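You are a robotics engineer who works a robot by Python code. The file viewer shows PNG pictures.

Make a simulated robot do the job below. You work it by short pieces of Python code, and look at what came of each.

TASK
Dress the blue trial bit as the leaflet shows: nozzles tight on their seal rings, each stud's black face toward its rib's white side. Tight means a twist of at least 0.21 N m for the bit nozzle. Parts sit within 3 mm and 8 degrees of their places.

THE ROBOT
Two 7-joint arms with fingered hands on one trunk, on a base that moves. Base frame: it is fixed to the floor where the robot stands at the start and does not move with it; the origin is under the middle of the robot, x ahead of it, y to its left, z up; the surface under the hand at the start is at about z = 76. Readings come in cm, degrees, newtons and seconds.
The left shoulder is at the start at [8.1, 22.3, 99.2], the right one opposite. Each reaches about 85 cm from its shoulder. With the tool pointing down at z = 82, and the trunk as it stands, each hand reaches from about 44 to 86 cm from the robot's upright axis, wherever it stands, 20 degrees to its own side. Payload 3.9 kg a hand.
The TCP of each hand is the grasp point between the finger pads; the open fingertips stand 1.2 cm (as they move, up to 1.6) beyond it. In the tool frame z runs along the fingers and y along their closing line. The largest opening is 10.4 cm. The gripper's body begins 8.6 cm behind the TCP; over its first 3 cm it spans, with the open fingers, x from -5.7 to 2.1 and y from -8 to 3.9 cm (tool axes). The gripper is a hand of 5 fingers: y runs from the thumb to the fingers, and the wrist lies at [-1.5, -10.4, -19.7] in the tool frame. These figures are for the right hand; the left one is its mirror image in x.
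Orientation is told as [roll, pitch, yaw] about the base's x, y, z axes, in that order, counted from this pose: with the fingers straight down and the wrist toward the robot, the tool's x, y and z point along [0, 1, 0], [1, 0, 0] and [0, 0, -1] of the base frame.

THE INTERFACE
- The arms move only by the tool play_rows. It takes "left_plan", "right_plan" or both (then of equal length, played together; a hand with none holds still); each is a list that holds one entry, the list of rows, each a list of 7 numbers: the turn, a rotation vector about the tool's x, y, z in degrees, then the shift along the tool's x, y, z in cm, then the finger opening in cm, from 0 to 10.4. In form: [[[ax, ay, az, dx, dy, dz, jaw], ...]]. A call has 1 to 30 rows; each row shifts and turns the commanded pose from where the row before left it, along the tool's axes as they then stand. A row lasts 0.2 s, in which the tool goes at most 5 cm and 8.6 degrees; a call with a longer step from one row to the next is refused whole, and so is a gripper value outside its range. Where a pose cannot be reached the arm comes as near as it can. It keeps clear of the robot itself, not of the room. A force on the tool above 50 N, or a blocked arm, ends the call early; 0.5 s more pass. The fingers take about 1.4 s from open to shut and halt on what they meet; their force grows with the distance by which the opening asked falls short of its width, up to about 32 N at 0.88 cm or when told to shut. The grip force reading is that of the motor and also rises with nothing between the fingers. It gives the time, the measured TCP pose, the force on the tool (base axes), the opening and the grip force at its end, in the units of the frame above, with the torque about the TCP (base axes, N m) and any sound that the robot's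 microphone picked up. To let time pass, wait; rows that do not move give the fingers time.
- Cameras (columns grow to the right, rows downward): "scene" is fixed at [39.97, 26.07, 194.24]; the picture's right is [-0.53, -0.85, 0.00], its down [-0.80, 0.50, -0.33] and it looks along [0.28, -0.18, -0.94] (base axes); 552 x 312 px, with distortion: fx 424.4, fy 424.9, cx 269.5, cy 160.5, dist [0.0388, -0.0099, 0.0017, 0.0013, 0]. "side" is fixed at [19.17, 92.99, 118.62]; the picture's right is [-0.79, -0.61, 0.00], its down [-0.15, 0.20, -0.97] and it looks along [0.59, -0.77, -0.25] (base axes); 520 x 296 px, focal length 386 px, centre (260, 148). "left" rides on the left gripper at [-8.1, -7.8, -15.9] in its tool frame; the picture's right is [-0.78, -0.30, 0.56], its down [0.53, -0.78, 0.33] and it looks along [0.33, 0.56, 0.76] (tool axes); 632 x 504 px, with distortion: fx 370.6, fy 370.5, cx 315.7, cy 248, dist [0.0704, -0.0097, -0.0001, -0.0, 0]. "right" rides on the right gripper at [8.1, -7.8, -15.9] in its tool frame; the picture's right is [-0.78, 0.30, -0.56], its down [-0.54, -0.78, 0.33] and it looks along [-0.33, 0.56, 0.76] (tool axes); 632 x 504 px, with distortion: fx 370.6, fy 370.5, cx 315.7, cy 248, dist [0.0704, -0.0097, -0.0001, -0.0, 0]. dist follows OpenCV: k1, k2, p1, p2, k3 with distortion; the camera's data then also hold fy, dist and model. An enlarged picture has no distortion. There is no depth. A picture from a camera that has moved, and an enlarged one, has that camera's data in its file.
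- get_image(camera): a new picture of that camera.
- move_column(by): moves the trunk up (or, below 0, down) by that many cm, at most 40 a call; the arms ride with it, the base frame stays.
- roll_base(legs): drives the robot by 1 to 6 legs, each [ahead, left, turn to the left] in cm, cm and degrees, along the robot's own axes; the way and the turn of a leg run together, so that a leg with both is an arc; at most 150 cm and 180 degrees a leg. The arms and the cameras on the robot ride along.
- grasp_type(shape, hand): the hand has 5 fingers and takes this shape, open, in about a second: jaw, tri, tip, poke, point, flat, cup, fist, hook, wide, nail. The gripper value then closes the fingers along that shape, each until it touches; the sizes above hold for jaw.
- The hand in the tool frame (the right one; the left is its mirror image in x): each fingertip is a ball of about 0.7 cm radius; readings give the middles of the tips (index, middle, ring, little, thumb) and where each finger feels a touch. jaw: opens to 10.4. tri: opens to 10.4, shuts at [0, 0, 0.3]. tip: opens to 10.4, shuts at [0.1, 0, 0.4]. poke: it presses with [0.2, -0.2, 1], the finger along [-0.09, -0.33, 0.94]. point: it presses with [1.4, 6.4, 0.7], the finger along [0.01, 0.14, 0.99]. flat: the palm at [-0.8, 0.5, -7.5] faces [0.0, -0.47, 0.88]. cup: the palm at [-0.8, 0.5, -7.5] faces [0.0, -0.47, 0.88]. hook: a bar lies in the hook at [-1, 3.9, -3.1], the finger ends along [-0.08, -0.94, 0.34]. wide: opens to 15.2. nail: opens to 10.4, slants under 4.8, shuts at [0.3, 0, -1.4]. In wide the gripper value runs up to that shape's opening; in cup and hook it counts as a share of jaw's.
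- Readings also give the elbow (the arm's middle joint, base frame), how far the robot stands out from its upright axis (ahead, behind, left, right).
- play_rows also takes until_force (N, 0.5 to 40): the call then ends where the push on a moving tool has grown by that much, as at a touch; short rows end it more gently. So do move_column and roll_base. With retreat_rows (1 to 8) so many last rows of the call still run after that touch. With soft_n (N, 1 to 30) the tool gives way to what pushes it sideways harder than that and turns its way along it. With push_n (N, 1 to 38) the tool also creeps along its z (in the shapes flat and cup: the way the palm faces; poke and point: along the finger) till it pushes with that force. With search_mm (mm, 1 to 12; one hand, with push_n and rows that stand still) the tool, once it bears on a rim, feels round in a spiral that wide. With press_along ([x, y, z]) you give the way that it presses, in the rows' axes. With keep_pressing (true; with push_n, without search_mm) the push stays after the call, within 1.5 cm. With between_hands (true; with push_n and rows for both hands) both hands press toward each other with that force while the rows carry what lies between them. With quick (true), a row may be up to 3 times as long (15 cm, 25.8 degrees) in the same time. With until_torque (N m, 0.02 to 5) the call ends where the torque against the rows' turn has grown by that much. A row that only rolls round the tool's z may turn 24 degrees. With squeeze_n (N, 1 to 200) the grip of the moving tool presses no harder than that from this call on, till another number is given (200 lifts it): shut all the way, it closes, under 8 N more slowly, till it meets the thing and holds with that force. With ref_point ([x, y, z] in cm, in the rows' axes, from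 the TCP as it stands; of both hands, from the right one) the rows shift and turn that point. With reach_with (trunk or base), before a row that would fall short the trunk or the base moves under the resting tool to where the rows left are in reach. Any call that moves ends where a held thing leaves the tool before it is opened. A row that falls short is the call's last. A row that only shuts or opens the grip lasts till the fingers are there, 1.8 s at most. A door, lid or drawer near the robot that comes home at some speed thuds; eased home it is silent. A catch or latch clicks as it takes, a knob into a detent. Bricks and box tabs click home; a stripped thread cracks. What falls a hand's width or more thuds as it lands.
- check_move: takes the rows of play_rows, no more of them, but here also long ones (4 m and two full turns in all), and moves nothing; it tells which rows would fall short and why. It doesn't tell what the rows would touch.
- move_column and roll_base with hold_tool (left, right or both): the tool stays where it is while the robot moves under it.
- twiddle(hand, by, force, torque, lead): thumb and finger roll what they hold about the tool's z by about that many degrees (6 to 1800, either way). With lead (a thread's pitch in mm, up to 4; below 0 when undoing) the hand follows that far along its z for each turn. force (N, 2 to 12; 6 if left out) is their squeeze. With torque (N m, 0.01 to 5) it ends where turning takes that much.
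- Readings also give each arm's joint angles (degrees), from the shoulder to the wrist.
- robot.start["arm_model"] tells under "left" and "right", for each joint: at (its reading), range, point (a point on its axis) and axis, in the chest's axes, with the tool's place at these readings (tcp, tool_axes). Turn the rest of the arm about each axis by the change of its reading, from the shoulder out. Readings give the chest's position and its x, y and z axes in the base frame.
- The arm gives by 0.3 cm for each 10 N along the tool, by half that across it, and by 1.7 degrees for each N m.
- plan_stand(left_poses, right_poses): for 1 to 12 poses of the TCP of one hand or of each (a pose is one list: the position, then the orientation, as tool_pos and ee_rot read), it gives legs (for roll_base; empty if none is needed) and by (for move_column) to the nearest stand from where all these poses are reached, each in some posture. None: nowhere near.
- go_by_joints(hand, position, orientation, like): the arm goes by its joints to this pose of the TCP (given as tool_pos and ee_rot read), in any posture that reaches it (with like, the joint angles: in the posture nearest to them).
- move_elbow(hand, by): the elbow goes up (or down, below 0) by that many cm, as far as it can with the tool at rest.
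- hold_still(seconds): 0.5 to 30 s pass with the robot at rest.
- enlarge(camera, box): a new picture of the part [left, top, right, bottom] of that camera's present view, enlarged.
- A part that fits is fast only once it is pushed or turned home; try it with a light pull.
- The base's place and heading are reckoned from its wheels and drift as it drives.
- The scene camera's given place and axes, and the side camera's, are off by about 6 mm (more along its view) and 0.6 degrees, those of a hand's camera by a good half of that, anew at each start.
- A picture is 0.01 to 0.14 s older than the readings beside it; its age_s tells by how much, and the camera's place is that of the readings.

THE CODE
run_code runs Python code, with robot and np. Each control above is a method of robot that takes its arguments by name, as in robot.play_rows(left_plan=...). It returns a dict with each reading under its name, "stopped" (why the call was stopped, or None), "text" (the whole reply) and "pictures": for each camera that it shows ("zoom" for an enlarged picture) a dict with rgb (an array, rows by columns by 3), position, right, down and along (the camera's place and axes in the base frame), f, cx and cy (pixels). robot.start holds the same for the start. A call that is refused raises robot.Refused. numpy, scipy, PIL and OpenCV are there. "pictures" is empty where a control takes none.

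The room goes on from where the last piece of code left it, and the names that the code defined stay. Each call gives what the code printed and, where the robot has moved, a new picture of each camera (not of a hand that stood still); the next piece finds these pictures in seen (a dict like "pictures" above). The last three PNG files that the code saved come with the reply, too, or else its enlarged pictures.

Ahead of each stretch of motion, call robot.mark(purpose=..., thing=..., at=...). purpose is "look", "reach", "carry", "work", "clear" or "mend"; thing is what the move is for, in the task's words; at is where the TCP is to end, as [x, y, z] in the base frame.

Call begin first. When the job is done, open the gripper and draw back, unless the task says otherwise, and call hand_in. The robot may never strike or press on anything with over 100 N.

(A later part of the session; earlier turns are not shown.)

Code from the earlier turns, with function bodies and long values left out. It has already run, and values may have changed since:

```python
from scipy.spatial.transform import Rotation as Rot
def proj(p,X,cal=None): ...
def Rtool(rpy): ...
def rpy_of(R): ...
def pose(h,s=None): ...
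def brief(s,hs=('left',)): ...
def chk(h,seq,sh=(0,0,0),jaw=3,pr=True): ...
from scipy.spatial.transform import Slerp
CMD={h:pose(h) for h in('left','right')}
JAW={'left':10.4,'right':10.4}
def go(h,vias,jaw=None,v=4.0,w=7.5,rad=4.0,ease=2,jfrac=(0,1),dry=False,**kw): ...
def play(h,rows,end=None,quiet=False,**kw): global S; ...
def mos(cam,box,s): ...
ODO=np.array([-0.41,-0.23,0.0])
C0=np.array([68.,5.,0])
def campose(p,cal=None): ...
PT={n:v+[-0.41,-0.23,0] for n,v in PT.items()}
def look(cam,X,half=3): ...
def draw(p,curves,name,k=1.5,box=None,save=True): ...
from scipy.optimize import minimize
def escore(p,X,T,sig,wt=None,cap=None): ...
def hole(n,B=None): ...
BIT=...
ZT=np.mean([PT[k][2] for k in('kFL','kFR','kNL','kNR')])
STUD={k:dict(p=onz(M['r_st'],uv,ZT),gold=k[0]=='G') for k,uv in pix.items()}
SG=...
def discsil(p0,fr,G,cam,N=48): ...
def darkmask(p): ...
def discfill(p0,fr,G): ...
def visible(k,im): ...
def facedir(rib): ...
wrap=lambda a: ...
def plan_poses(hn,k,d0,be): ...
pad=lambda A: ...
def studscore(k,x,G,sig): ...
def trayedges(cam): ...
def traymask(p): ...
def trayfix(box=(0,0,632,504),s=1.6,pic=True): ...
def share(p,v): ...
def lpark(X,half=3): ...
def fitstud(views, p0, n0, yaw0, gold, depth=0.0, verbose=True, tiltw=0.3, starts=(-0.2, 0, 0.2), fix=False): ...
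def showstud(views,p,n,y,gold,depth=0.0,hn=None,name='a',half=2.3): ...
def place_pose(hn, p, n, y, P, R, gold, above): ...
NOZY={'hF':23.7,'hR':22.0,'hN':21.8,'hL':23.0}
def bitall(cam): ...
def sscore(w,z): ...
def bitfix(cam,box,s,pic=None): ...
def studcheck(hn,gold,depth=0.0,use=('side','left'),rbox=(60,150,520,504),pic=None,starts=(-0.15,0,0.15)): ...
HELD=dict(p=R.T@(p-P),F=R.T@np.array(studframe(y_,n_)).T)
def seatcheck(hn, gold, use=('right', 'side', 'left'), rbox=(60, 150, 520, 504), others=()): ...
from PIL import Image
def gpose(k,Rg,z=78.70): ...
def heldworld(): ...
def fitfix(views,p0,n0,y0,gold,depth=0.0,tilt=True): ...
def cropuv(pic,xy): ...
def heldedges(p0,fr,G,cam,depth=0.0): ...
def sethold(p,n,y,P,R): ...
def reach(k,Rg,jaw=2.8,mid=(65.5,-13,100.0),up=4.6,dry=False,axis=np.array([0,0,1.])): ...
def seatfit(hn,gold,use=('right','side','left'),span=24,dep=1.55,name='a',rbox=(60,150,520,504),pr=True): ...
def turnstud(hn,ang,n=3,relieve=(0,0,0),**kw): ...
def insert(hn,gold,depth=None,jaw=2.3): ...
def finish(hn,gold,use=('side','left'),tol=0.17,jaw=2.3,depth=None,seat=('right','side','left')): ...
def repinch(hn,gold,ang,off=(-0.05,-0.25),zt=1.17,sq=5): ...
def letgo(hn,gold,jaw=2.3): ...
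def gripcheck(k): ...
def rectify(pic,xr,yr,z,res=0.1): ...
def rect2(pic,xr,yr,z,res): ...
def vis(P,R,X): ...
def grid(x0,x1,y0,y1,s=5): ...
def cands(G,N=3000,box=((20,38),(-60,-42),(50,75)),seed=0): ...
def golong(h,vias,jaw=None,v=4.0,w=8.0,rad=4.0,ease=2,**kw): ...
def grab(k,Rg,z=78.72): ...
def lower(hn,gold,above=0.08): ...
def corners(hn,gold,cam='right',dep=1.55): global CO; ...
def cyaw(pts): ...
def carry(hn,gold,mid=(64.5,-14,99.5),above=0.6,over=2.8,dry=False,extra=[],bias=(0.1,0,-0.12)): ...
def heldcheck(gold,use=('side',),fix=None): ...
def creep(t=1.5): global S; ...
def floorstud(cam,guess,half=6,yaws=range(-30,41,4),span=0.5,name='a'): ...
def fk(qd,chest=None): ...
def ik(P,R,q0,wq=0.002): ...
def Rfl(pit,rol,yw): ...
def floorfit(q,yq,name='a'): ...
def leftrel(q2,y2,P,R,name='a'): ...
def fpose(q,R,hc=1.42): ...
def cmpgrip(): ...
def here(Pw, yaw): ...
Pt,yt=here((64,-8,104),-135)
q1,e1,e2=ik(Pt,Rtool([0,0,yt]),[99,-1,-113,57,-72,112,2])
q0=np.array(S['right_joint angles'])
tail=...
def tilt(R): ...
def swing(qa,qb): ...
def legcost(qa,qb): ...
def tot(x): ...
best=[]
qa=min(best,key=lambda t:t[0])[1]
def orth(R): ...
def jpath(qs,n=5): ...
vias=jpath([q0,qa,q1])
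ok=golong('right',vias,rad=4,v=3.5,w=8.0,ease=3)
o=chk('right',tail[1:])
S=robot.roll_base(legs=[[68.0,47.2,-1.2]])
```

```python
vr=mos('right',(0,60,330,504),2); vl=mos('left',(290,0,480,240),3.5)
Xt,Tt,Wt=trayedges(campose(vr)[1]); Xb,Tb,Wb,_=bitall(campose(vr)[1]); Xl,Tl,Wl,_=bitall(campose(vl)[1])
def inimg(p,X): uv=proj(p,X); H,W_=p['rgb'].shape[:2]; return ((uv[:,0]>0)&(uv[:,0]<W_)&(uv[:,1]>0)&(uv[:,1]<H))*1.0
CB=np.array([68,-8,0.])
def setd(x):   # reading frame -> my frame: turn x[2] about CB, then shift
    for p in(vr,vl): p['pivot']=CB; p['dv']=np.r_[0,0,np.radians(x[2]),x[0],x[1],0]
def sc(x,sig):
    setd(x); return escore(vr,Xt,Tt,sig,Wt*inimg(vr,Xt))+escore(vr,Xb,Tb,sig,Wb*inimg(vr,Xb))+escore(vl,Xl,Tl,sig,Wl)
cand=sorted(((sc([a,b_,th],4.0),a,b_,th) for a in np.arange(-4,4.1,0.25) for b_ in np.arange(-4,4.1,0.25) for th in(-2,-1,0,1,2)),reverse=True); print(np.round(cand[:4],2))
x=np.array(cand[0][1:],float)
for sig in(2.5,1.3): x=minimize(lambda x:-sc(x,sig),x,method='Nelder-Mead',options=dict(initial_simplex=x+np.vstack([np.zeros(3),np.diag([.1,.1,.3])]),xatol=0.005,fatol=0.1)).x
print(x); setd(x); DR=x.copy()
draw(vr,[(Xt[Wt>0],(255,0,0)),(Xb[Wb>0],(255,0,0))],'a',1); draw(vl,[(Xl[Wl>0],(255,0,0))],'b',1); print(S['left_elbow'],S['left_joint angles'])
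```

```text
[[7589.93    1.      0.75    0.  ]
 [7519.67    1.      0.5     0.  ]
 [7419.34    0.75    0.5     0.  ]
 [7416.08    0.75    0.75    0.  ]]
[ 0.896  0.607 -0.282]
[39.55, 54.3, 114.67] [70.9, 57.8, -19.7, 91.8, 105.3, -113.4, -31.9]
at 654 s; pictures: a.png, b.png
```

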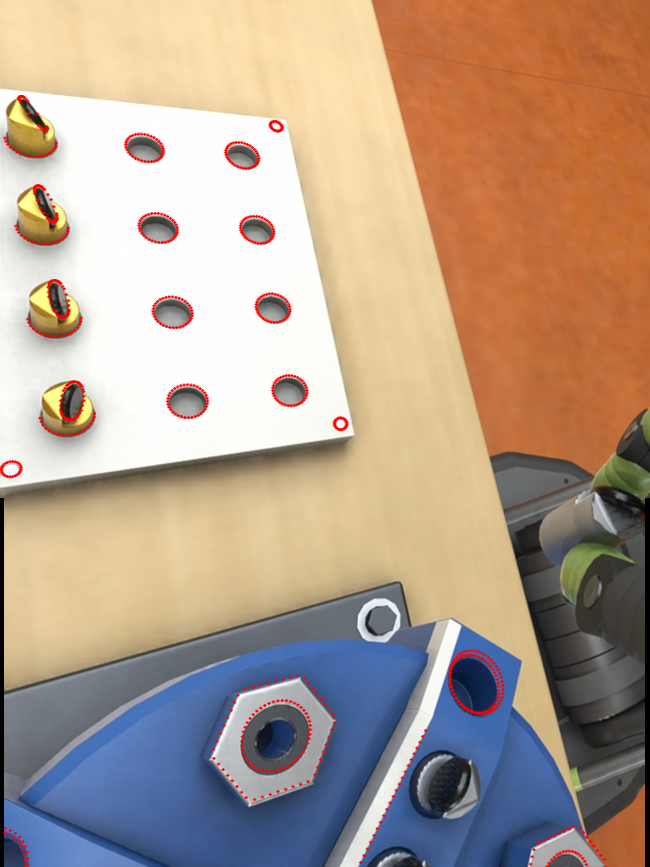

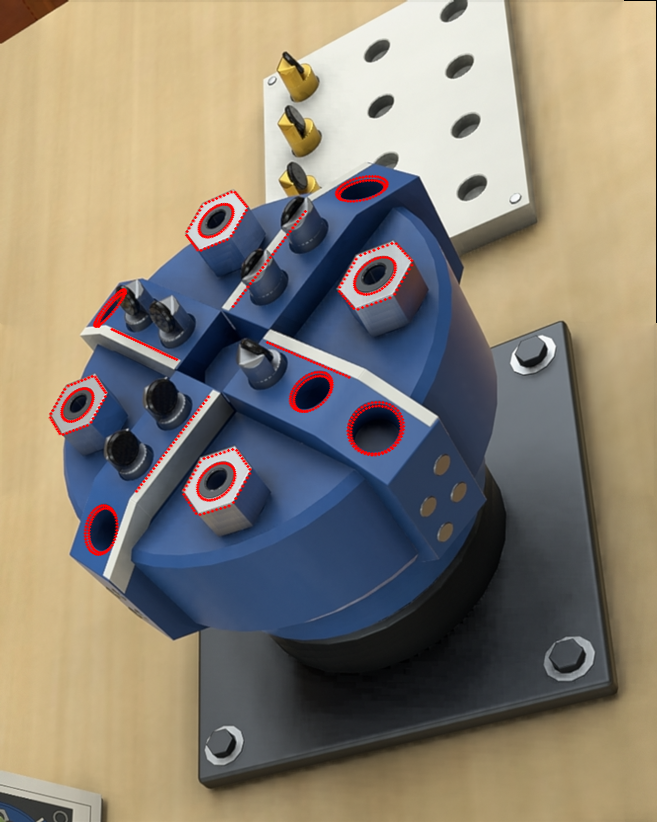

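```python
th=-np.radians(DR[2]); Zd=Rot.from_rotvec([0,0,th]).as_matrix(); sh_=np.r_[DR[:2],0]
tf=lambda X: CB+Zd@(np.asarray(X,float)-sh_-CB)
BIT['c']=tf(np.r_[BIT['c'],0])[:2]; BIT['ang']=BIT['ang']+np.degrees(th)
for s_ in STUD.values(): s_['p']=tf(s_['p']); s_['yaw']+=np.degrees(th)
for n_ in('tFL','tFR','tNL','tNR'): PT[n_]=tf(PT[n_])
for n_ in NOZY: NOZY[n_]+=np.degrees(th)
o_new=tf(C0+[ODO[0],ODO[1],0])-C0; ODO=np.array([o_new[0],o_new[1],ODO[2]+th]); print(ODO,BIT['c'],hole('NL2')[0])
robot.mark(purpose='look',thing='grey stud',at=[float(a) for a in S['left_tool_pos']])
S=robot.move_elbow(hand='left',by=7); brief(S,('left',)); print(S['left_elbow'])
hn='NL2'; HELD['p']=np.array([-0.02,0.12,1.1])
P,R=pose('right'); CMD['right']=(P+[0.15,-0.2,-0.1],R)
p,n,y,P,R=heldworld(); Pp,Rp=place_pose(hn,p,n,y,P,R,False,0.8); print(Pp,rpy_of(Rp))
vias=[(Pp+[-0.5,-1,4.0],Rp),(Pp,Rp)]
go('right',vias,rad=3,ease=3,dry=True)
robot.mark(purpose='carry',thing='grey stud',at=[float(a) for a in Pp-[0,0,1.6]])
go('right',vias,rad=3,ease=3)
p,n,y,P,R=studcheck(hn,False,starts=(-0.15,0,0.15))
```

```text
[-1.269 -0.794  0.003] [69.013  2.027] [65.13   6.352 94.999]
t=656.1 stopped=None
 left P=[60.74, 40.36, 118.11] rpy=[0.2, 0.1, -69.3] F=[0.6, -1.1, -1.8] T=[0.0, 0.01, 0.01] open=3.74 grip=0.1 
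[34.43, 57.49, 120.51]
[65.21   6.447 97.699] [   2.139   -0.122 -139.851]
8 rows; every row is in reach
t=658.2 stopped=None
 right P=[65.03, 6.75, 97.92] rpy=[2.1, -0.2, -140.0] F=[-0.3, 0.6, -0.5] T=[-0.01, 0.04, 0.03] open=1.06 grip=8.5 {"right joints allow a turn about the tool's z of": [150.0, -200.0]}
  err [-0.18   0.303  0.221] [-0.02   0.085 -0.149]
view corr rot [-0.064 -0.011  0.02 ] shift [-0.037 -0.066 -0.028] n [507]
view corr rot [-0.122 -0.093  0.072] shift [-0.14   0.234 -0.158] n [574]
   [65.223  6.512 96.838] [-0.041 -0.068  0.997] -139.6 -1567.1
   [65.232  6.506 96.9  ] [-0.033 -0.071  0.997] -138.3 -1508.1
   [65.248  6.51  96.899] [-0.04  -0.074  0.996] -138.3 -1523.4
tool [65.091  6.657 97.856] [   2.391   -0.184 -139.997] | tip lateral [0.126 0.215 0.   ] height 1.04 tilt [ 3.921 -2.365  0.   ] yaw err -1.6 | in tool [ 0.153 -0.011  1.026] [ 0.067  0.079 -0.995]
at 658 s; pictures: scene, right, side, a.png
```

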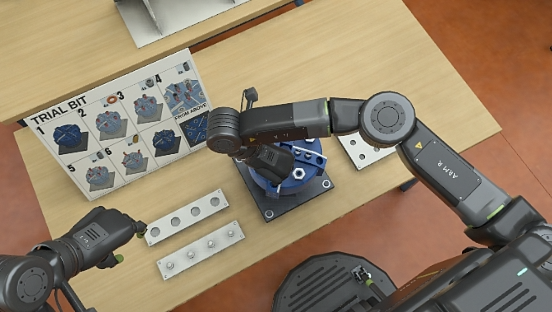

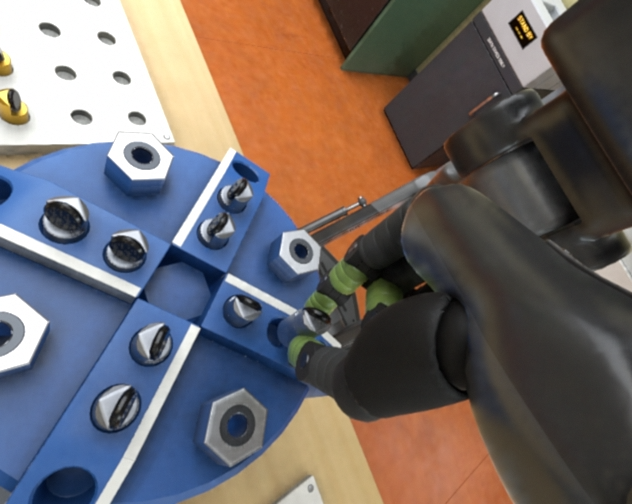

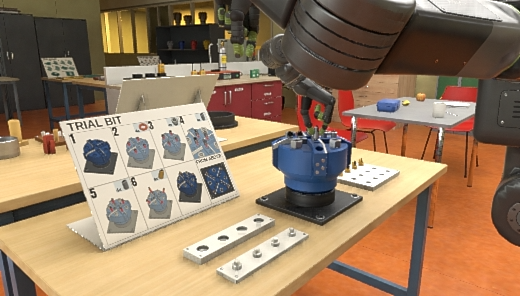

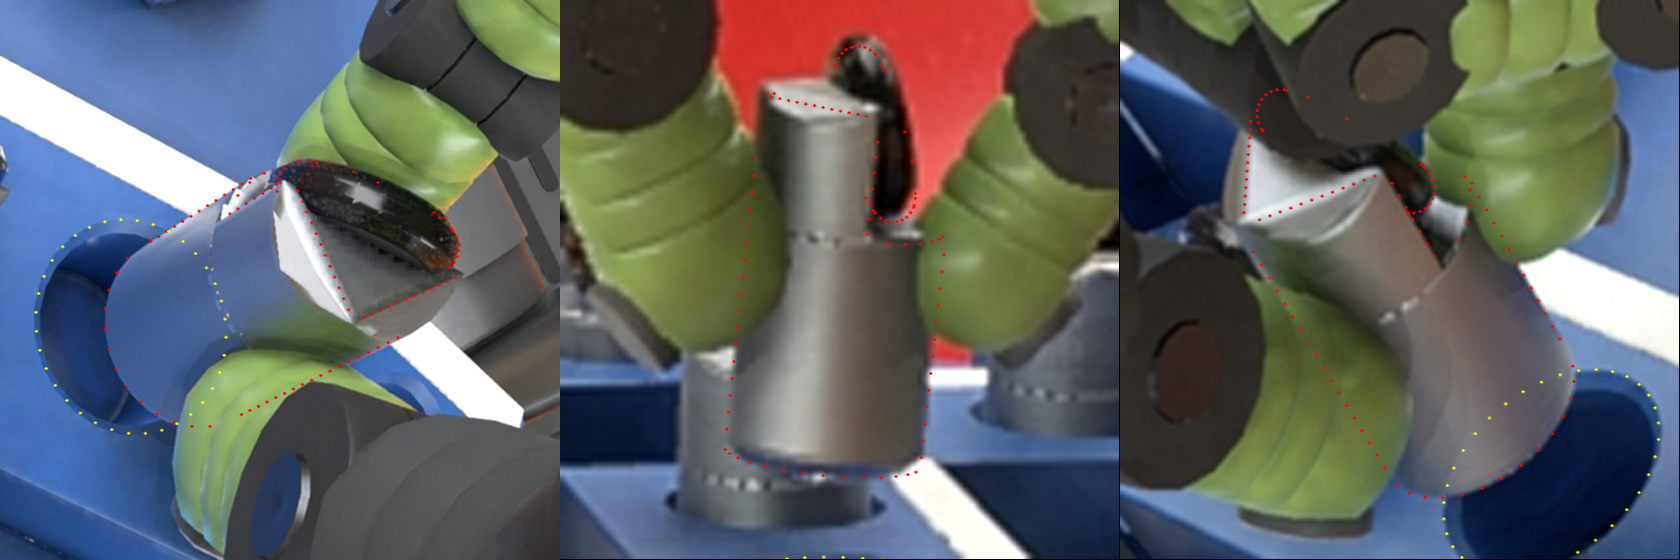

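```python
sethold(p,n,y,P,R); finish(hn,False,tol=0.2)
```

```text
t=659.3 stopped=None
 right P=[64.94, 6.69, 97.03] rpy=[3.6, -4.3, -138.3] F=[0.0, -0.5, -0.2] T=[0.0, 0.0, 0.02] open=1.06 grip=8.0 {"right joints allow a turn about the tool's z of": [160.0, -200.0]}
  err [-0.095  0.126  0.14 ] [0.354 0.02  0.185]
view corr rot [ 0.013  0.113 -0.022] shift [ 0.007 -0.105 -0.067] n [477]
view corr rot [-0.113 -0.036  0.031] shift [-0.064  0.188 -0.16 ] n [521]
   [65.221  6.302 95.876] [ 0.004 -0.008  1.   ] -137.2 -1470.5
   [65.067  6.279 95.661] [ 0.001 -0.013  1.   ] -139.5 -1146.2
tool [65.103  6.506 96.845] [   3.675   -4.467 -138.3  ] | tip lateral [ 0.088 -0.043  0.   ] height 0.08 tilt [ 0.469  0.225 -0.   ] yaw err 0.9 | in tool [ 0.169 -0.028  0.982] [ 0.073  0.08  -0.994]
t=660.8 stopped=None
 right P=[65.03, 6.56, 96.31] rpy=[3.6, -4.3, -138.3] F=[-0.2, 2.0, -0.4] T=[0.01, 0.01, 0.01] open=1.06 grip=8.2 {"right joints allow a turn about the tool's z of": [160.0, -200.0]}
t=662.7 stopped=None
 right P=[64.98, 6.77, 96.2] rpy=[3.6, -4.3, -138.3] F=[-1.0, -0.6, -1.0] T=[-0.02, -0.02, 0.01] open=2.31 grip=0.0 {"right joints allow a turn about the tool's z of": [160.0, -200.0]}
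view corr rot [-0.003  0.021  0.063] shift [ 0.038 -0.178 -0.026] n [449]
view corr rot [-0.069 -0.033 -0.035] shift [-0.031  0.249 -0.115] n [453]
NL2 yaw err 1.0 per view [(np.float64(0.0), 510, 98), (np.float64(4.0), 622, 70), (np.float64(1.0), 553, 134)] shifts [0.04, 0.08, 0.04]
at 663 s; pictures: scene, right, side, a.png, b.png
```

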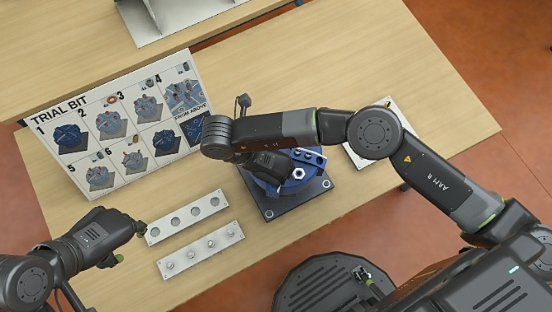

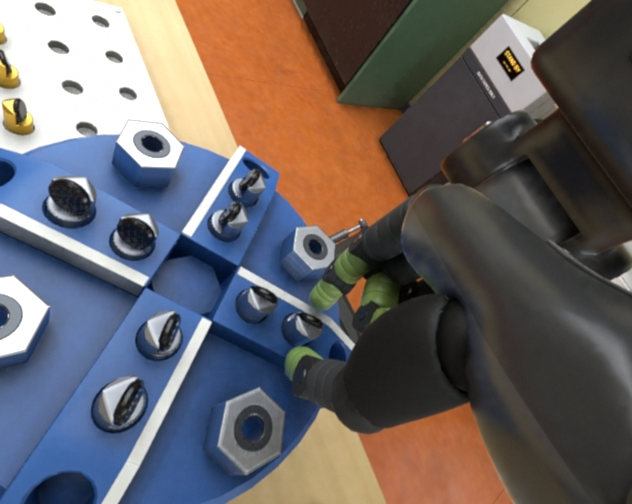

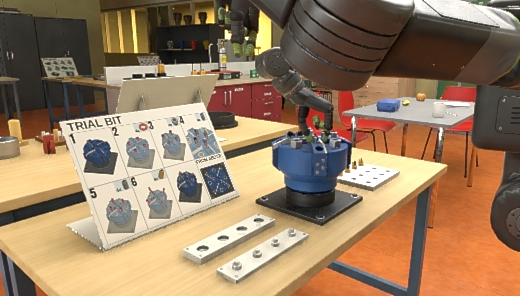

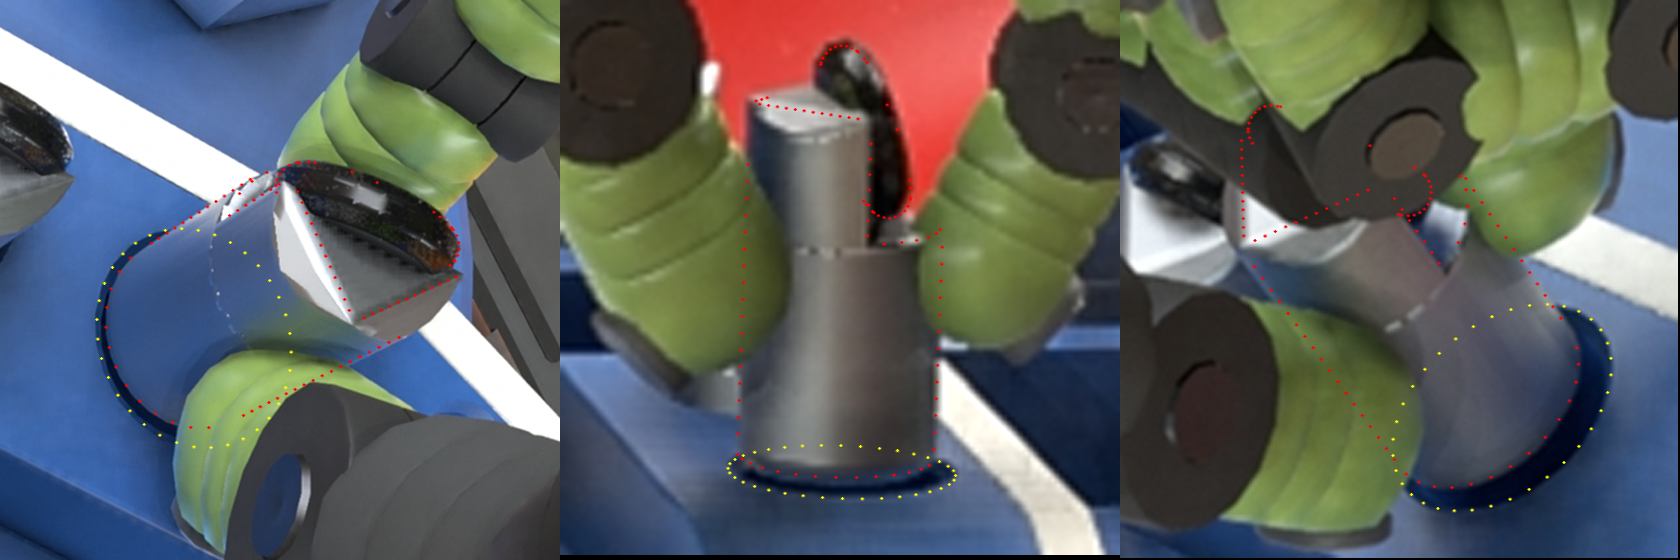

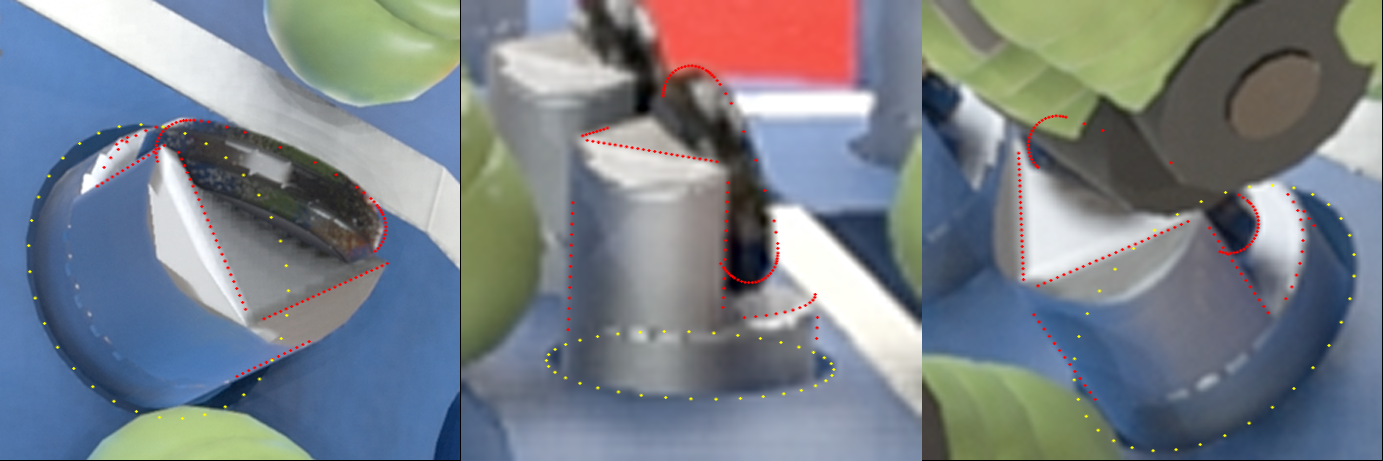

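```python
def gplan(hn,k,d0,be,rol=0):
    yg,yp,Rg,Rp=plan_poses(hn,k,d0,be); D=Rot.from_euler('y',rol,degrees=True).as_matrix(); return yg,yp,Rg@D,Rp@D
def gchain(hn,k,d0,be,rol=0,start=None):
    yg,yp,Rg,Rp=gplan(hn,k,d0,be,rol); Pg=np.r_[STUD[k]['p'][:2],78.72]; c_,ax,*_=hole(hn); Rm=Slerp([0,1],Rot.from_matrix([Rg,Rp]))(0.55).as_matrix()
    P0,R0_=pose('right'); Rm0=Slerp([0,1],Rot.from_matrix([R0_,Rg]))(0.5).as_matrix()
    return [(P0+[0,0,5],R0_),((66,-14,100),Rm0),(Pg+[0,0,8],Rg),(Pg,Rg),(Pg+[0,0,5],Rg),((68,-14,100),Rm),(c_+ax*5.5,Rp),(c_+ax*1.0,Rp)]
for hn_,k_,d0_ in(('FL3','G1',180),('NL3','G2',180),('FR3','G0',180),('NR3','G3',0),('NR3','G2',0),('NL3','G3',180)):
    for be_ in(-25,-12,0,12,25):
        yg,yp,Rg,Rp=gplan(hn_,k_,d0_,be_); o=chk('right',gchain(hn_,k_,d0_,be_),pr=False); t=o['text'].split('\n')[0].replace('right hand would fall short','').replace(' (1 is at the shoulder)','')
        print(hn_,k_,be_,round(yg),round(yp),t[:170])
```

```text
FL3 G1 -25 21 -23 every row is in reach
FL3 G1 -12 8 -36 : row 7 (row 7: joint 2 at its end; short by 0.6 cm and 1.0 degrees; another posture of the arm reaches the last pose; with reach_with the robot looks for a place from wh
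FL3 G1 0 -4 -48 : row 7, 8 (row 7: joint 2 at its end; short by 2.3 cm and 2.0 degrees; the last pose is in reach with the trunk moved by -5.0 cm; with reach_with the robot looks for a p
FL3 G1 12 -16 -60 : row 7, 8 (row 7: joint 2, 6 at its end; short by 4.1 cm and 3.0 degrees; no clear posture reaches the last pose from here; it does with the base 10.0 cm ahead and 0.0 t
FL3 G1 25 -29 -73 : row 7, 8 (row 7: joint 2, 6 at its end; short by 6.2 cm and 6.0 degrees; no clear posture reaches the last pose from here; it does with the base 7.1 cm ahead and 7.1 to
NL3 G2 -25 30 67 : row 3, 4, 5 (row 3: joint 7 at its end; short by 0.7 cm and 3.0 degrees; another posture of the arm reaches the last pose; with reach_with the robot looks for a place f
NL3 G2 -12 17 54 every row is in reach
NL3 G2 0 5 42 every row is in reach
NL3 G2 12 -7 30 every row is in reach
NL3 G2 25 -20 17 every row is in reach
FR3 G0 -25 2 -113 every row is in reach
FR3 G0 -12 -11 -126 : row 7, 8 (row 7: joint 3, 6 at its end; short by 1.7 cm and 8.0 degrees; no clear posture reaches the last pose from here; it does with the base 10.0 cm ahead and 0.0 t
FR3 G0 0 -23 -138 : row 7, 8 (row 7: joint 3, 6 at its end; short by 3.4 cm and 15.0 degrees; no clear posture reaches the last pose from here; it does with the base 10.0 cm ahead and 0.0 
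FR3 G0 12 -35 -150 : row 7, 8 (row 7: joint 3, 6 at its end; short by 5.1 cm and 23.0 degrees; no clear posture reaches the last pose from here; it does with the base 10.0 cm ahead and 0.0 
FR3 G0 25 -48 -163 : row 7, 8 (row 7: joint 3, 6 at its end; short by 6.6 cm and 30.0 degrees; no clear posture reaches the last pose from here; it does with the base 10.0 cm ahead and 0.0 
NR3 G3 -25 -135 -23 : row 7 (row 7: joint 4 at its end; short by 0.4 cm and 2.0 degrees; another posture of the arm reaches the last pose; with reach_with the robot looks for a place from wh
NR3 G3 -12 -148 -36 every row is in reach
NR3 G3 0 -160 -48 every row is in reach
NR3 G3 12 -172 -60 every row is in reach
NR3 G3 25 -185 -73 every row is in reach
NR3 G2 -25 -150 -23 : row 7 (row 7: joint 4 at its end; short by 0.5 cm and 2.0 degrees; another posture of the arm reaches the last pose; with reach_with the robot looks for a place from wh
NR3 G2 -12 -163 -36 every row is in reach
NR3 G2 0 -175 -48 every row is in reach
NR3 G2 12 -187 -60 every row is in reach
NR3 G2 25 -200 -73 every row is in reach
NL3 G3 -25 45 67 every row is in reach
NL3 G3 -12 32 54 : row 3, 4, 5, 6 (row 3: joint 7 at its end; short by 2.9 cm and 10.0 degrees; another posture of the arm reaches the last pose; with reach_with the robot looks for a pla
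NL3 G3 0 20 42 : row 3, 5 (row 3: joint 7 at its end; short by 0.3 cm and 1.0 degrees; another posture of the arm reaches the last pose; with reach_with the robot looks for a place from
NL3 G3 12 8 30 every row is in reach
NL3 G3 25 -5 17 every row is in reach
at 663 s; pictures: scene, side
```

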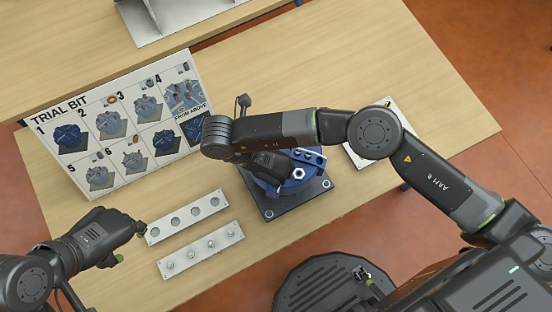

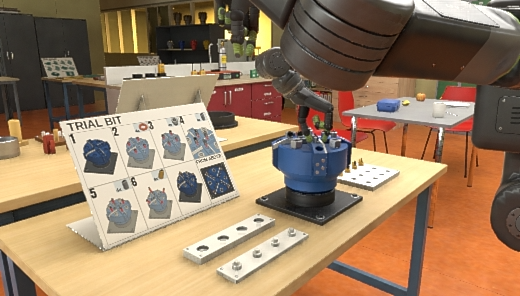

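```python
def margin(hn_,k_,d0_,be_,rol):
    ch=gchain(hn_,k_,d0_,be_,rol); Pp,Rp=ch[-1]; ax=hole(hn_)[1]; n_ok=''
    o=chk('right',ch,pr=False)
    if not o['text'].startswith('every'): return o['text'].split('\n')[0][28:90]
    for rv in([4,0,0],[-4,0,0],[0,4,0],[0,-4,0],[0,0,8],[0,0,-8]):
        o=chk('right',ch+[(Pp+ax*0.8,Rp@Rot.from_rotvec(np.radians(rv)).as_matrix())],pr=False); n_ok+='#' if o['text'].startswith('every') else '.'
    return n_ok
for hn_,k_,d0_,bes,rols in(('FL3','G1',180,(-22,-12,0),(0,8,14)),('FR3','G0',180,(-25,-15,-5),(0,8,14)),('NL3','G2',180,(0,12),(0,)),('NR3','G3',0,(0,10),(0,))):
    for be_ in bes:
        print(hn_,be_,[(rol,margin(hn_,k_,d0_,be_,rol)) for rol in rols])
```

```text
FL3 -22 [(0, '######'), (8, '######'), (14, '######')]
FL3 -12 [(0, ' row 7 (row 7: joint 2 at its end (1 is at the shoulder); shor'), (8, '######'), (14, '######')]
FL3 0 [(0, ' row 7, 8 (row 7: joint 2 at its end (1 is at the shoulder); s'), (8, '######'), (14, '######')]
FR3 -25 [(0, '######'), (8, '######'), (14, '######')]
FR3 -15 [(0, ' row 7, 8 (row 7: joint 3, 6 at its end (1 is at the shoulder)'), (8, '######'), (14, '######')]
FR3 -5 [(0, ' row 7, 8 (row 7: joint 3, 6 at its end (1 is at the shoulder)'), (8, ' row 7, 8 (row 7: joint 3, 6 at its end (1 is at the shoulder)'), (14, ' row 7 (row 7: joint 3, 6 at its end (1 is at the shoulder); s')]
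NL3 0 [(0, '######')]
NL3 12 [(0, '######')]
NR3 0 [(0, '######')]
NR3 10 [(0, '######')]
at 663 s; pictures: scene, side
```

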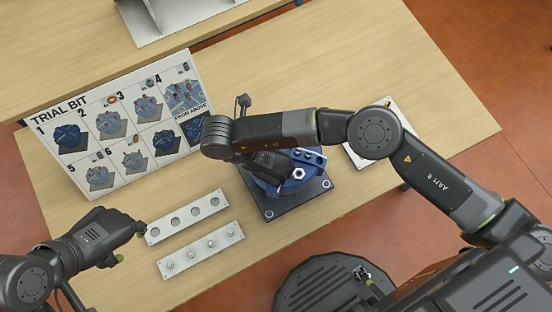

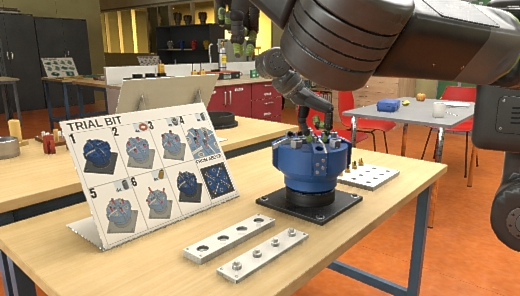

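```python
SG[True].update(zc=2.41,lc=0.96)
def gpose(k,Rg,z=None): return np.r_[STUD[k]['p'][:2],ZT+0.74]-Rg@np.array([-0.19,0.02,0.38])
def grab(k,Rg):
    Pg=gpose(k,Rg)
    go('right',[(Pg+[0,0,0.1],Rg)],v=1.3,ease=1,until_force=5)
    P,R,v=trayfix(pic=False); d=Pg-P; print('last step',d)
    if np.linalg.norm(d)>0.6: return False
    rows=[[0,0,0,*map(float,R.T@d),JAW['right']]] if np.linalg.norm(d)>0.09 else []
    play('right',rows+[[0,0,0,0,0,0,0]]*3,squeeze_n=8)
    STUD[k]['held']=STUD[k]['gone']=True; gripcheck(k)
    return S['right_grip_force']>7
GP=[('NR3','G3',0,0,0),('FL3','G1',180,-10,8),('NL3','G2',180,10,0),('FR3','G0',180,-17,8)]
hn,k,d0,be,rol=GP[0]; yg,yp,Rg,Rp=gplan(hn,k,d0,be,rol)
reach(k,Rg,jaw=3.1,mid=(67,-18,100),dry=True)
print(reach(k,Rg,jaw=3.1,mid=(67,-18,100)))
P,R,v=trayfix(pic=False); p0=STUD[k]['p']
VV=[(share(look('right',p0+[0,0,1.3],2.2),v),1),(look('side',p0+[0,0,1.3]),1)]
showstud(VV,p0,np.array([0,0,1.]),STUD[k]['yaw'],True,0.8,None,name='a',half=2.4)
```

```text
17 rows; every row is in reach
t=666.6 stopped=None
 right P=[69.98, -35.8, 82.27] rpy=[-0.1, -0.3, -159.8] F=[-0.5, 0.5, -0.5] T=[-0.02, -0.01, 0.0] open=3.06 grip=0.0 {"right joints allow a turn about the tool's z of": [170.0, -160.0]}
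  err [-0.131  0.019  0.317] [-0.01   0.316  0.046]
view corr rot [ 0.032  0.068 -0.117] shift [ 0.211 -0.27  -0.071] n [270]
tool [ 70.01  -36.03   82.041] [  -0.099   -0.457 -159.947]
to correct [ 0.101  0.211 -0.088]
True
view corr rot [-0.085  0.065 -0.065] shift [ 0.229 -0.281 -0.018] n [273]
tool [ 70.028 -36.041  82.094] [   0.012   -0.495 -159.895]
at 667 s; pictures: scene, right, side, c.png, a.png
```

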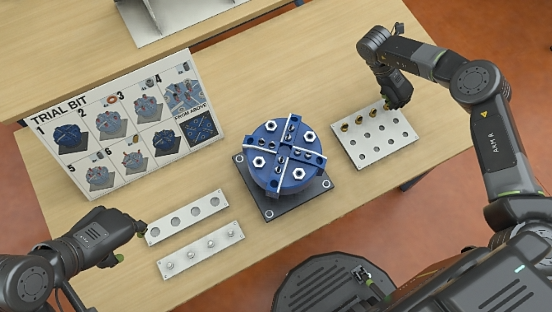

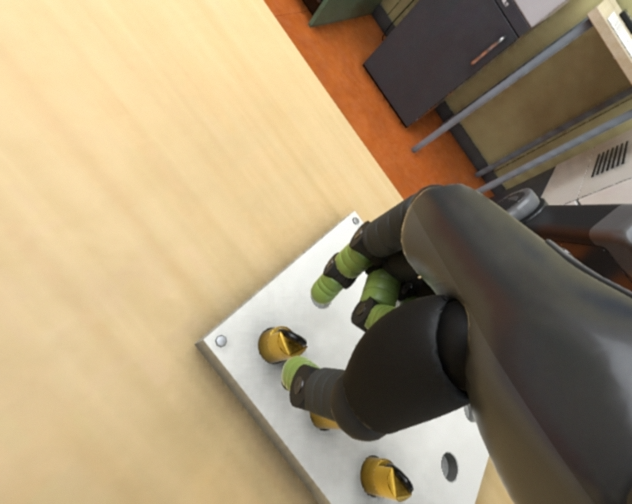

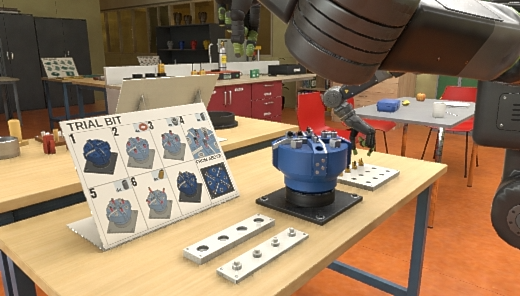

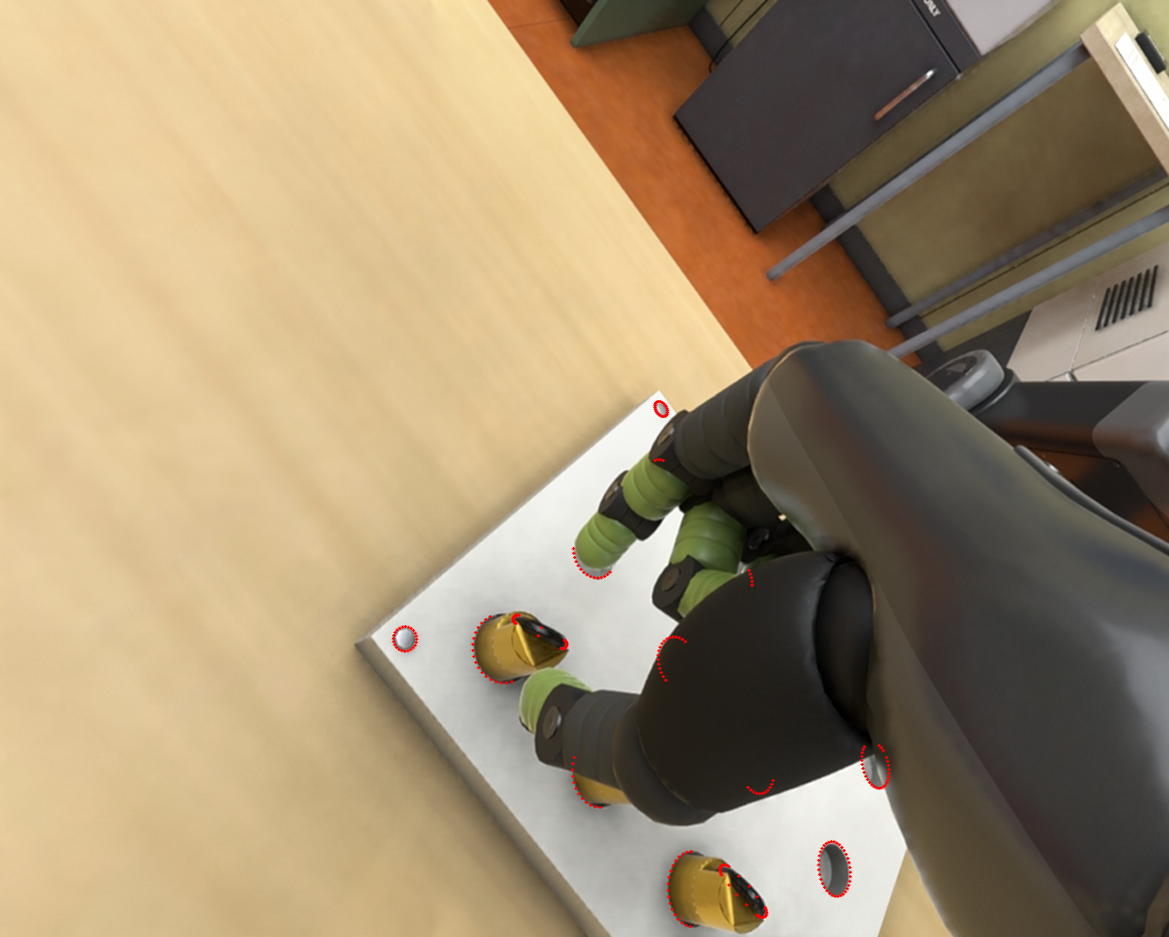

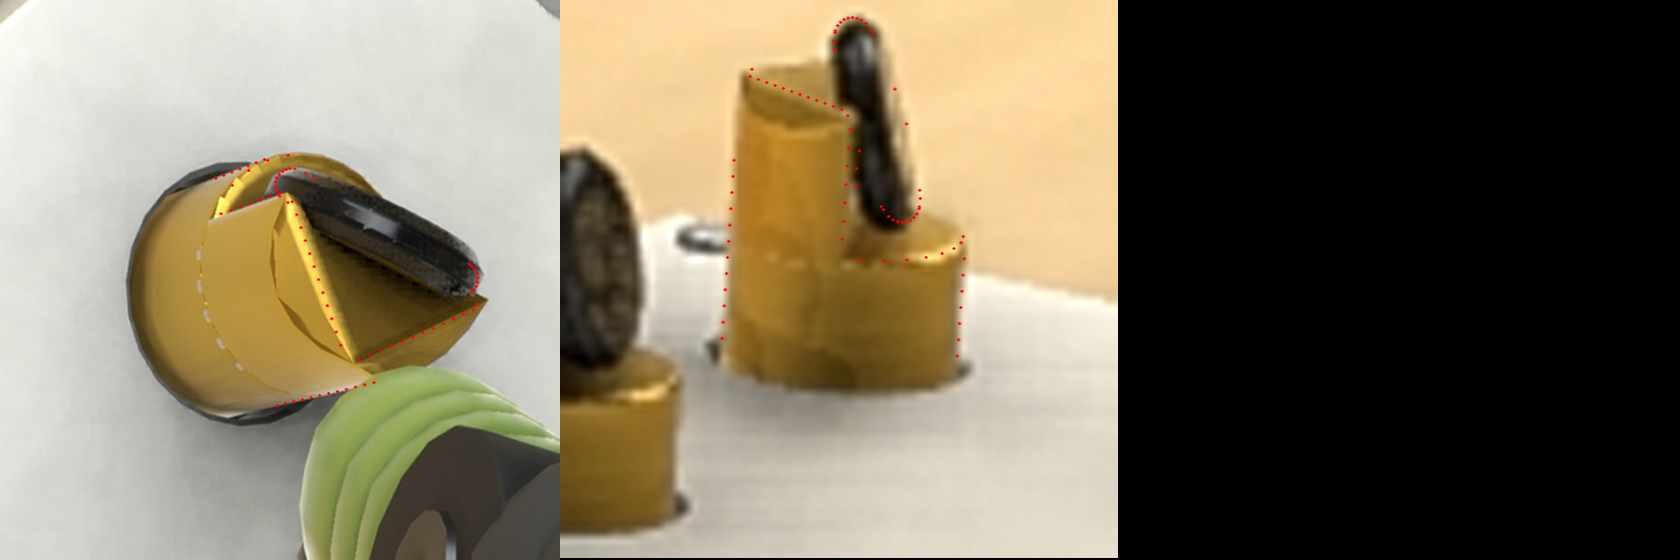

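```python
print(grab(k,Rg))
```

```text
t=669.1 stopped=None
 right P=[70.14, -35.23, 78.93] rpy=[0.0, 0.3, -159.8] F=[0.2, -0.5, 0.8] T=[-0.02, 0.04, 0.0] open=3.06 grip=0.1 {"right joints allow a turn about the tool's z of": [170.0, -170.0]}
  err [0.029 0.589 0.077] [ 0.103 -0.282  0.046]
view corr rot [-0.034  0.026 -0.074] shift [ 0.05  -0.234 -0.059] n [214]
tool [ 70.122 -35.57   78.75 ] [   0.196    0.156 -159.876]
last step [-0.011 -0.249  0.003]
t=671.1 stopped=None
 right P=[69.93, -35.56, 78.99] rpy=[0.0, 0.2, -159.8] F=[-1.3, -0.5, 1.2] T=[0.03, 0.01, 0.0] open=1.4 grip=3.7 {"right joints allow a turn about the tool's z of": [170.0, -170.0]}
view corr rot [ 0.016  0.049 -0.094] shift [ 0.16  -0.096  0.069] n [203]
tool [ 70.07  -35.828  78.738] [   0.174    0.122 -159.919]
in tool [-0.188 -0.019  1.104] tips [0.09, 1.28, 0.33] [0.07, -1.7, 0.34]
False
at 671 s; pictures: scene, right, side, a.png
```

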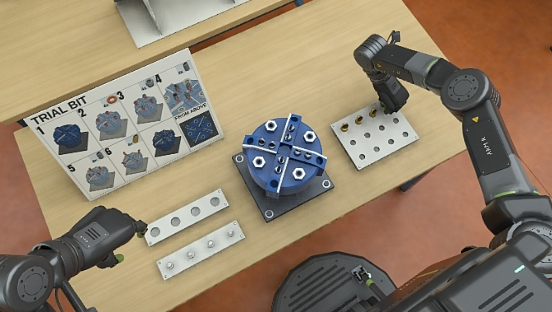

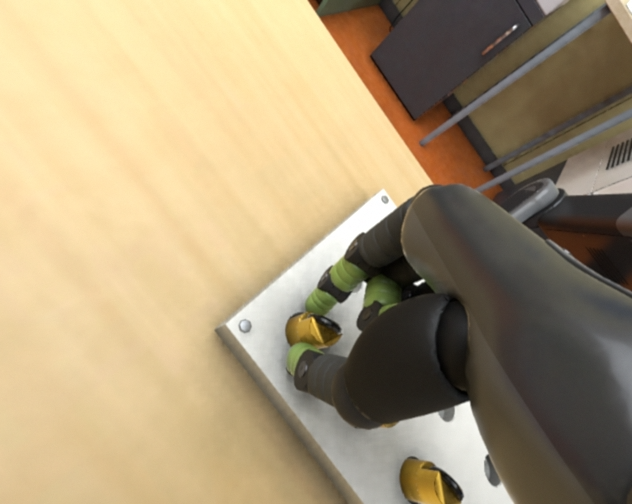

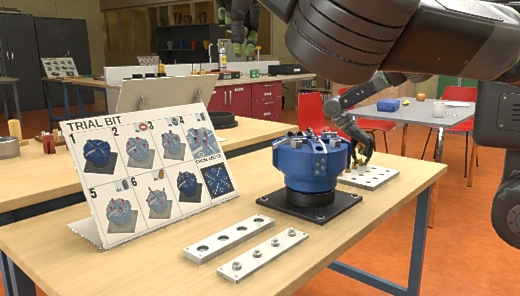

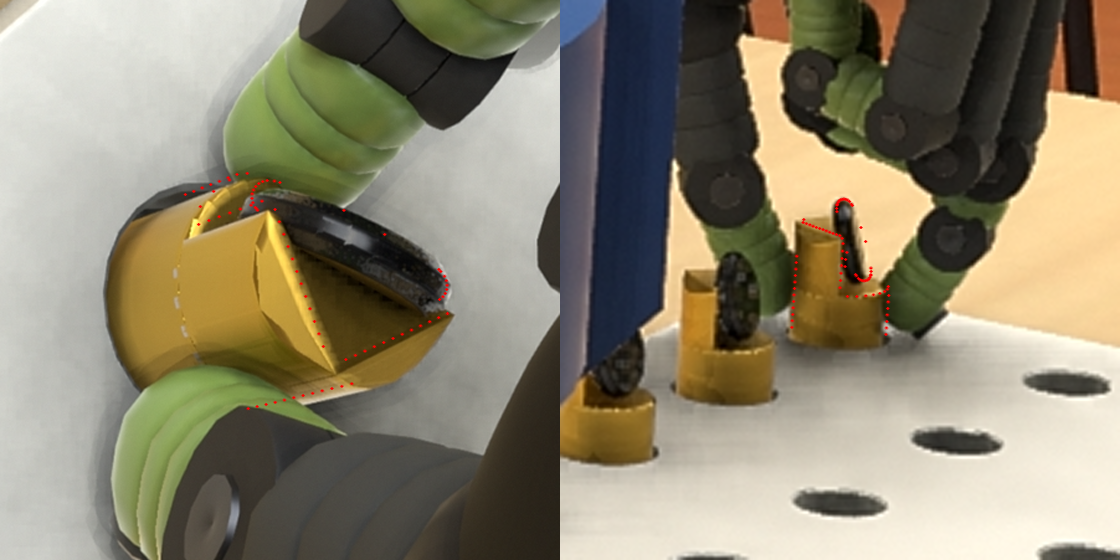

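```python
play('right',[[0,0,0,0,0,0,0.9]]*2+[[0,0,0,0,0,0,0]]*2,squeeze_n=9); print(S['right_fingertips'],[ (k_,S[k_]) for k_ in S if 'touch' in k_])
```

```text
t=672.1 stopped=None
 right P=[69.94, -35.56, 78.99] rpy=[0.0, 0.2, -159.8] F=[-0.7, -0.8, -0.8] T=[-0.03, -0.01, -0.05] open=1.4 grip=3.7 {"right joints allow a turn about the tool's z of": [170.0, -170.0]}
[[0.09, 1.28, 0.33], [-0.88, -0.26, -5.54], [-2.5, -0.52, -6.28], [-3.63, -0.71, -6.85], [0.07, -1.7, 0.34]] [('right_touch', [[0.04, 0.83, 0.43], None, None, None, [-0.09, -1.09, 0.3]])]
at 672 s; pictures: scene, side
```

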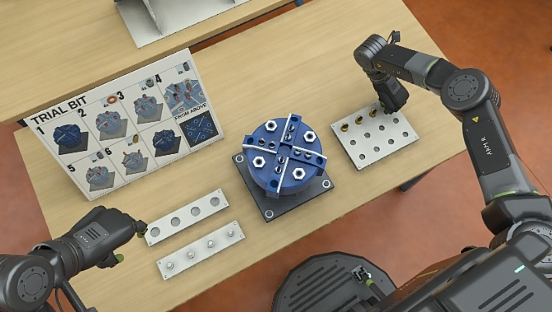

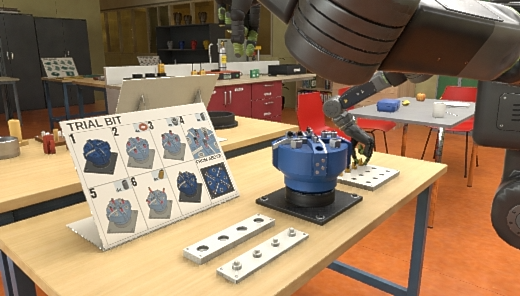

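```python
play('right',[[0,0,0,0,0,0,2.4]],squeeze_n=8)
play('right',[[0,0,0,0,0,0,0]]*3,squeeze_n=8); print(S['right_fingertips'][0],S['right_fingertips'][4],S.get('right_touch'))
gripcheck(k)
```

```text
t=673.6 stopped=None
 right P=[69.97, -35.53, 78.99] rpy=[0.0, 0.3, -159.8] F=[-0.9, 0.6, -0.3] T=[0.0, -0.03, -0.01] open=2.64 grip=0.0 {"right joints allow a turn about the tool's z of": [170.0, -170.0]}
t=675.1 stopped=None
 right P=[69.96, -35.53, 78.97] rpy=[0.0, 0.2, -159.8] F=[0.0, 0.1, 0.9] T=[0.02, -0.05, -0.01] open=1.7 grip=8.0 {"right joints allow a turn about the tool's z of": [170.0, -170.0]}
[0.1, 1.31, 0.43] [0.06, -1.7, 0.26] [[0.1, 0.89, 0.41], None, None, None, [-0.02, -1.04, 0.31]]
view corr rot [ 0.037  0.099 -0.063] shift [ 0.147 -0.101  0.054] n [207]
tool [ 70.091 -35.802  78.71 ] [   0.131    0.108 -159.869]
in tool [-0.17   0.009  1.077] tips [0.1, 1.31, 0.43] [0.06, -1.7, 0.26]
at 675 s; pictures: scene, side, a.png
```

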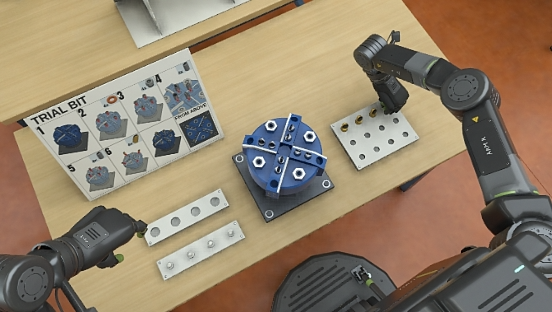

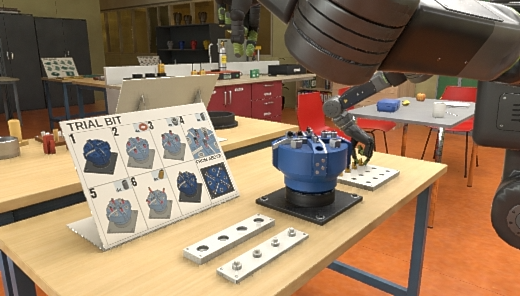

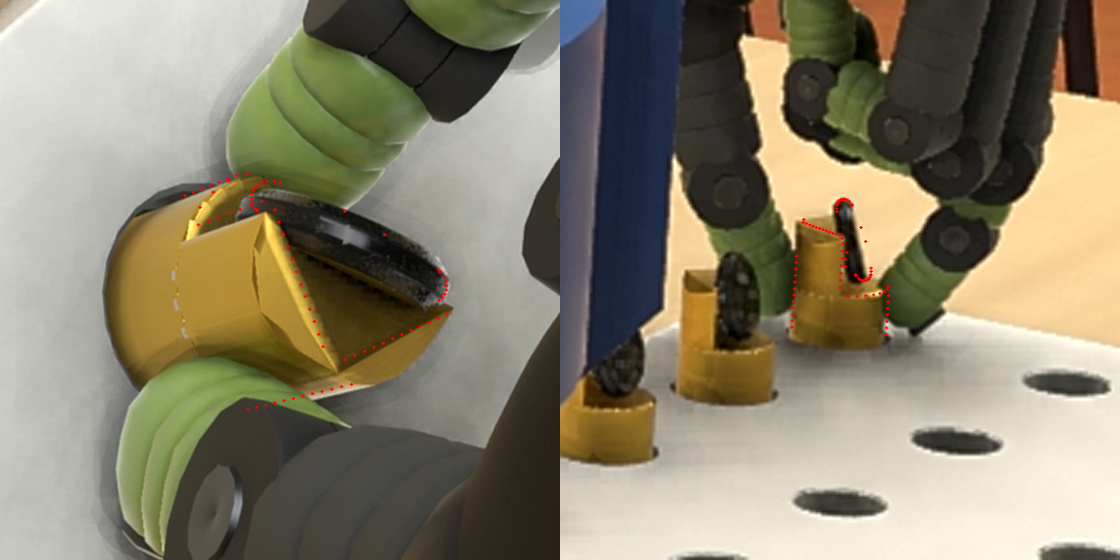

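```python
robot.mark(purpose='carry',thing='gold stud',at=[float(x) for x in hole(hn)[0]+hole(hn)[1]*1.1])
Z0=robot.enlarge(camera='right',box=[265,290,355,362])['pictures']['zoom']['rgb']
play('right',[[0,0,0,0,0,-0.6,0]]+[[0,0,0,0,0,-0.9,0]]*2+[[0]*7]*3); print(S.get('right_touch'))
cmpgrip(); Image.open('a.png').save('b.png')
o_=heldcheck(True)
```

```text
t=676.5 stopped=None
 right P=[69.9, -35.69, 81.25] rpy=[0.0, 0.3, -159.8] F=[0.6, -0.1, -0.7] T=[0.0, 0.0, 0.01] open=1.64 grip=7.9 {"right joints allow a turn about the tool's z of": [170.0, -160.0]}
[[0.0, 0.93, 0.42], None, None, None, [-0.04, -1.01, 0.28]]
view corr rot [ 0.035  0.068 -0.008] shift [ 0.107 -0.088  0.041] n [235]
tool [ 70.108 -35.888  81.059] [   0.109    0.082 -159.857]
   [ 70.036 -35.688  79.942] [-0.004  0.001  1.   ] -156.5 -1392.1
   [ 70.037 -35.688  79.942] [-0.004  0.001  1.   ] -156.5 -1392.2
in tool [-0.214 -0.     1.117] [-0.001  0.002 -1.   ] tips [-0.11, 1.37, 0.43] [0.06, -1.7, 0.26]
at 677 s; pictures: scene, right, side, b.png, a.png
```

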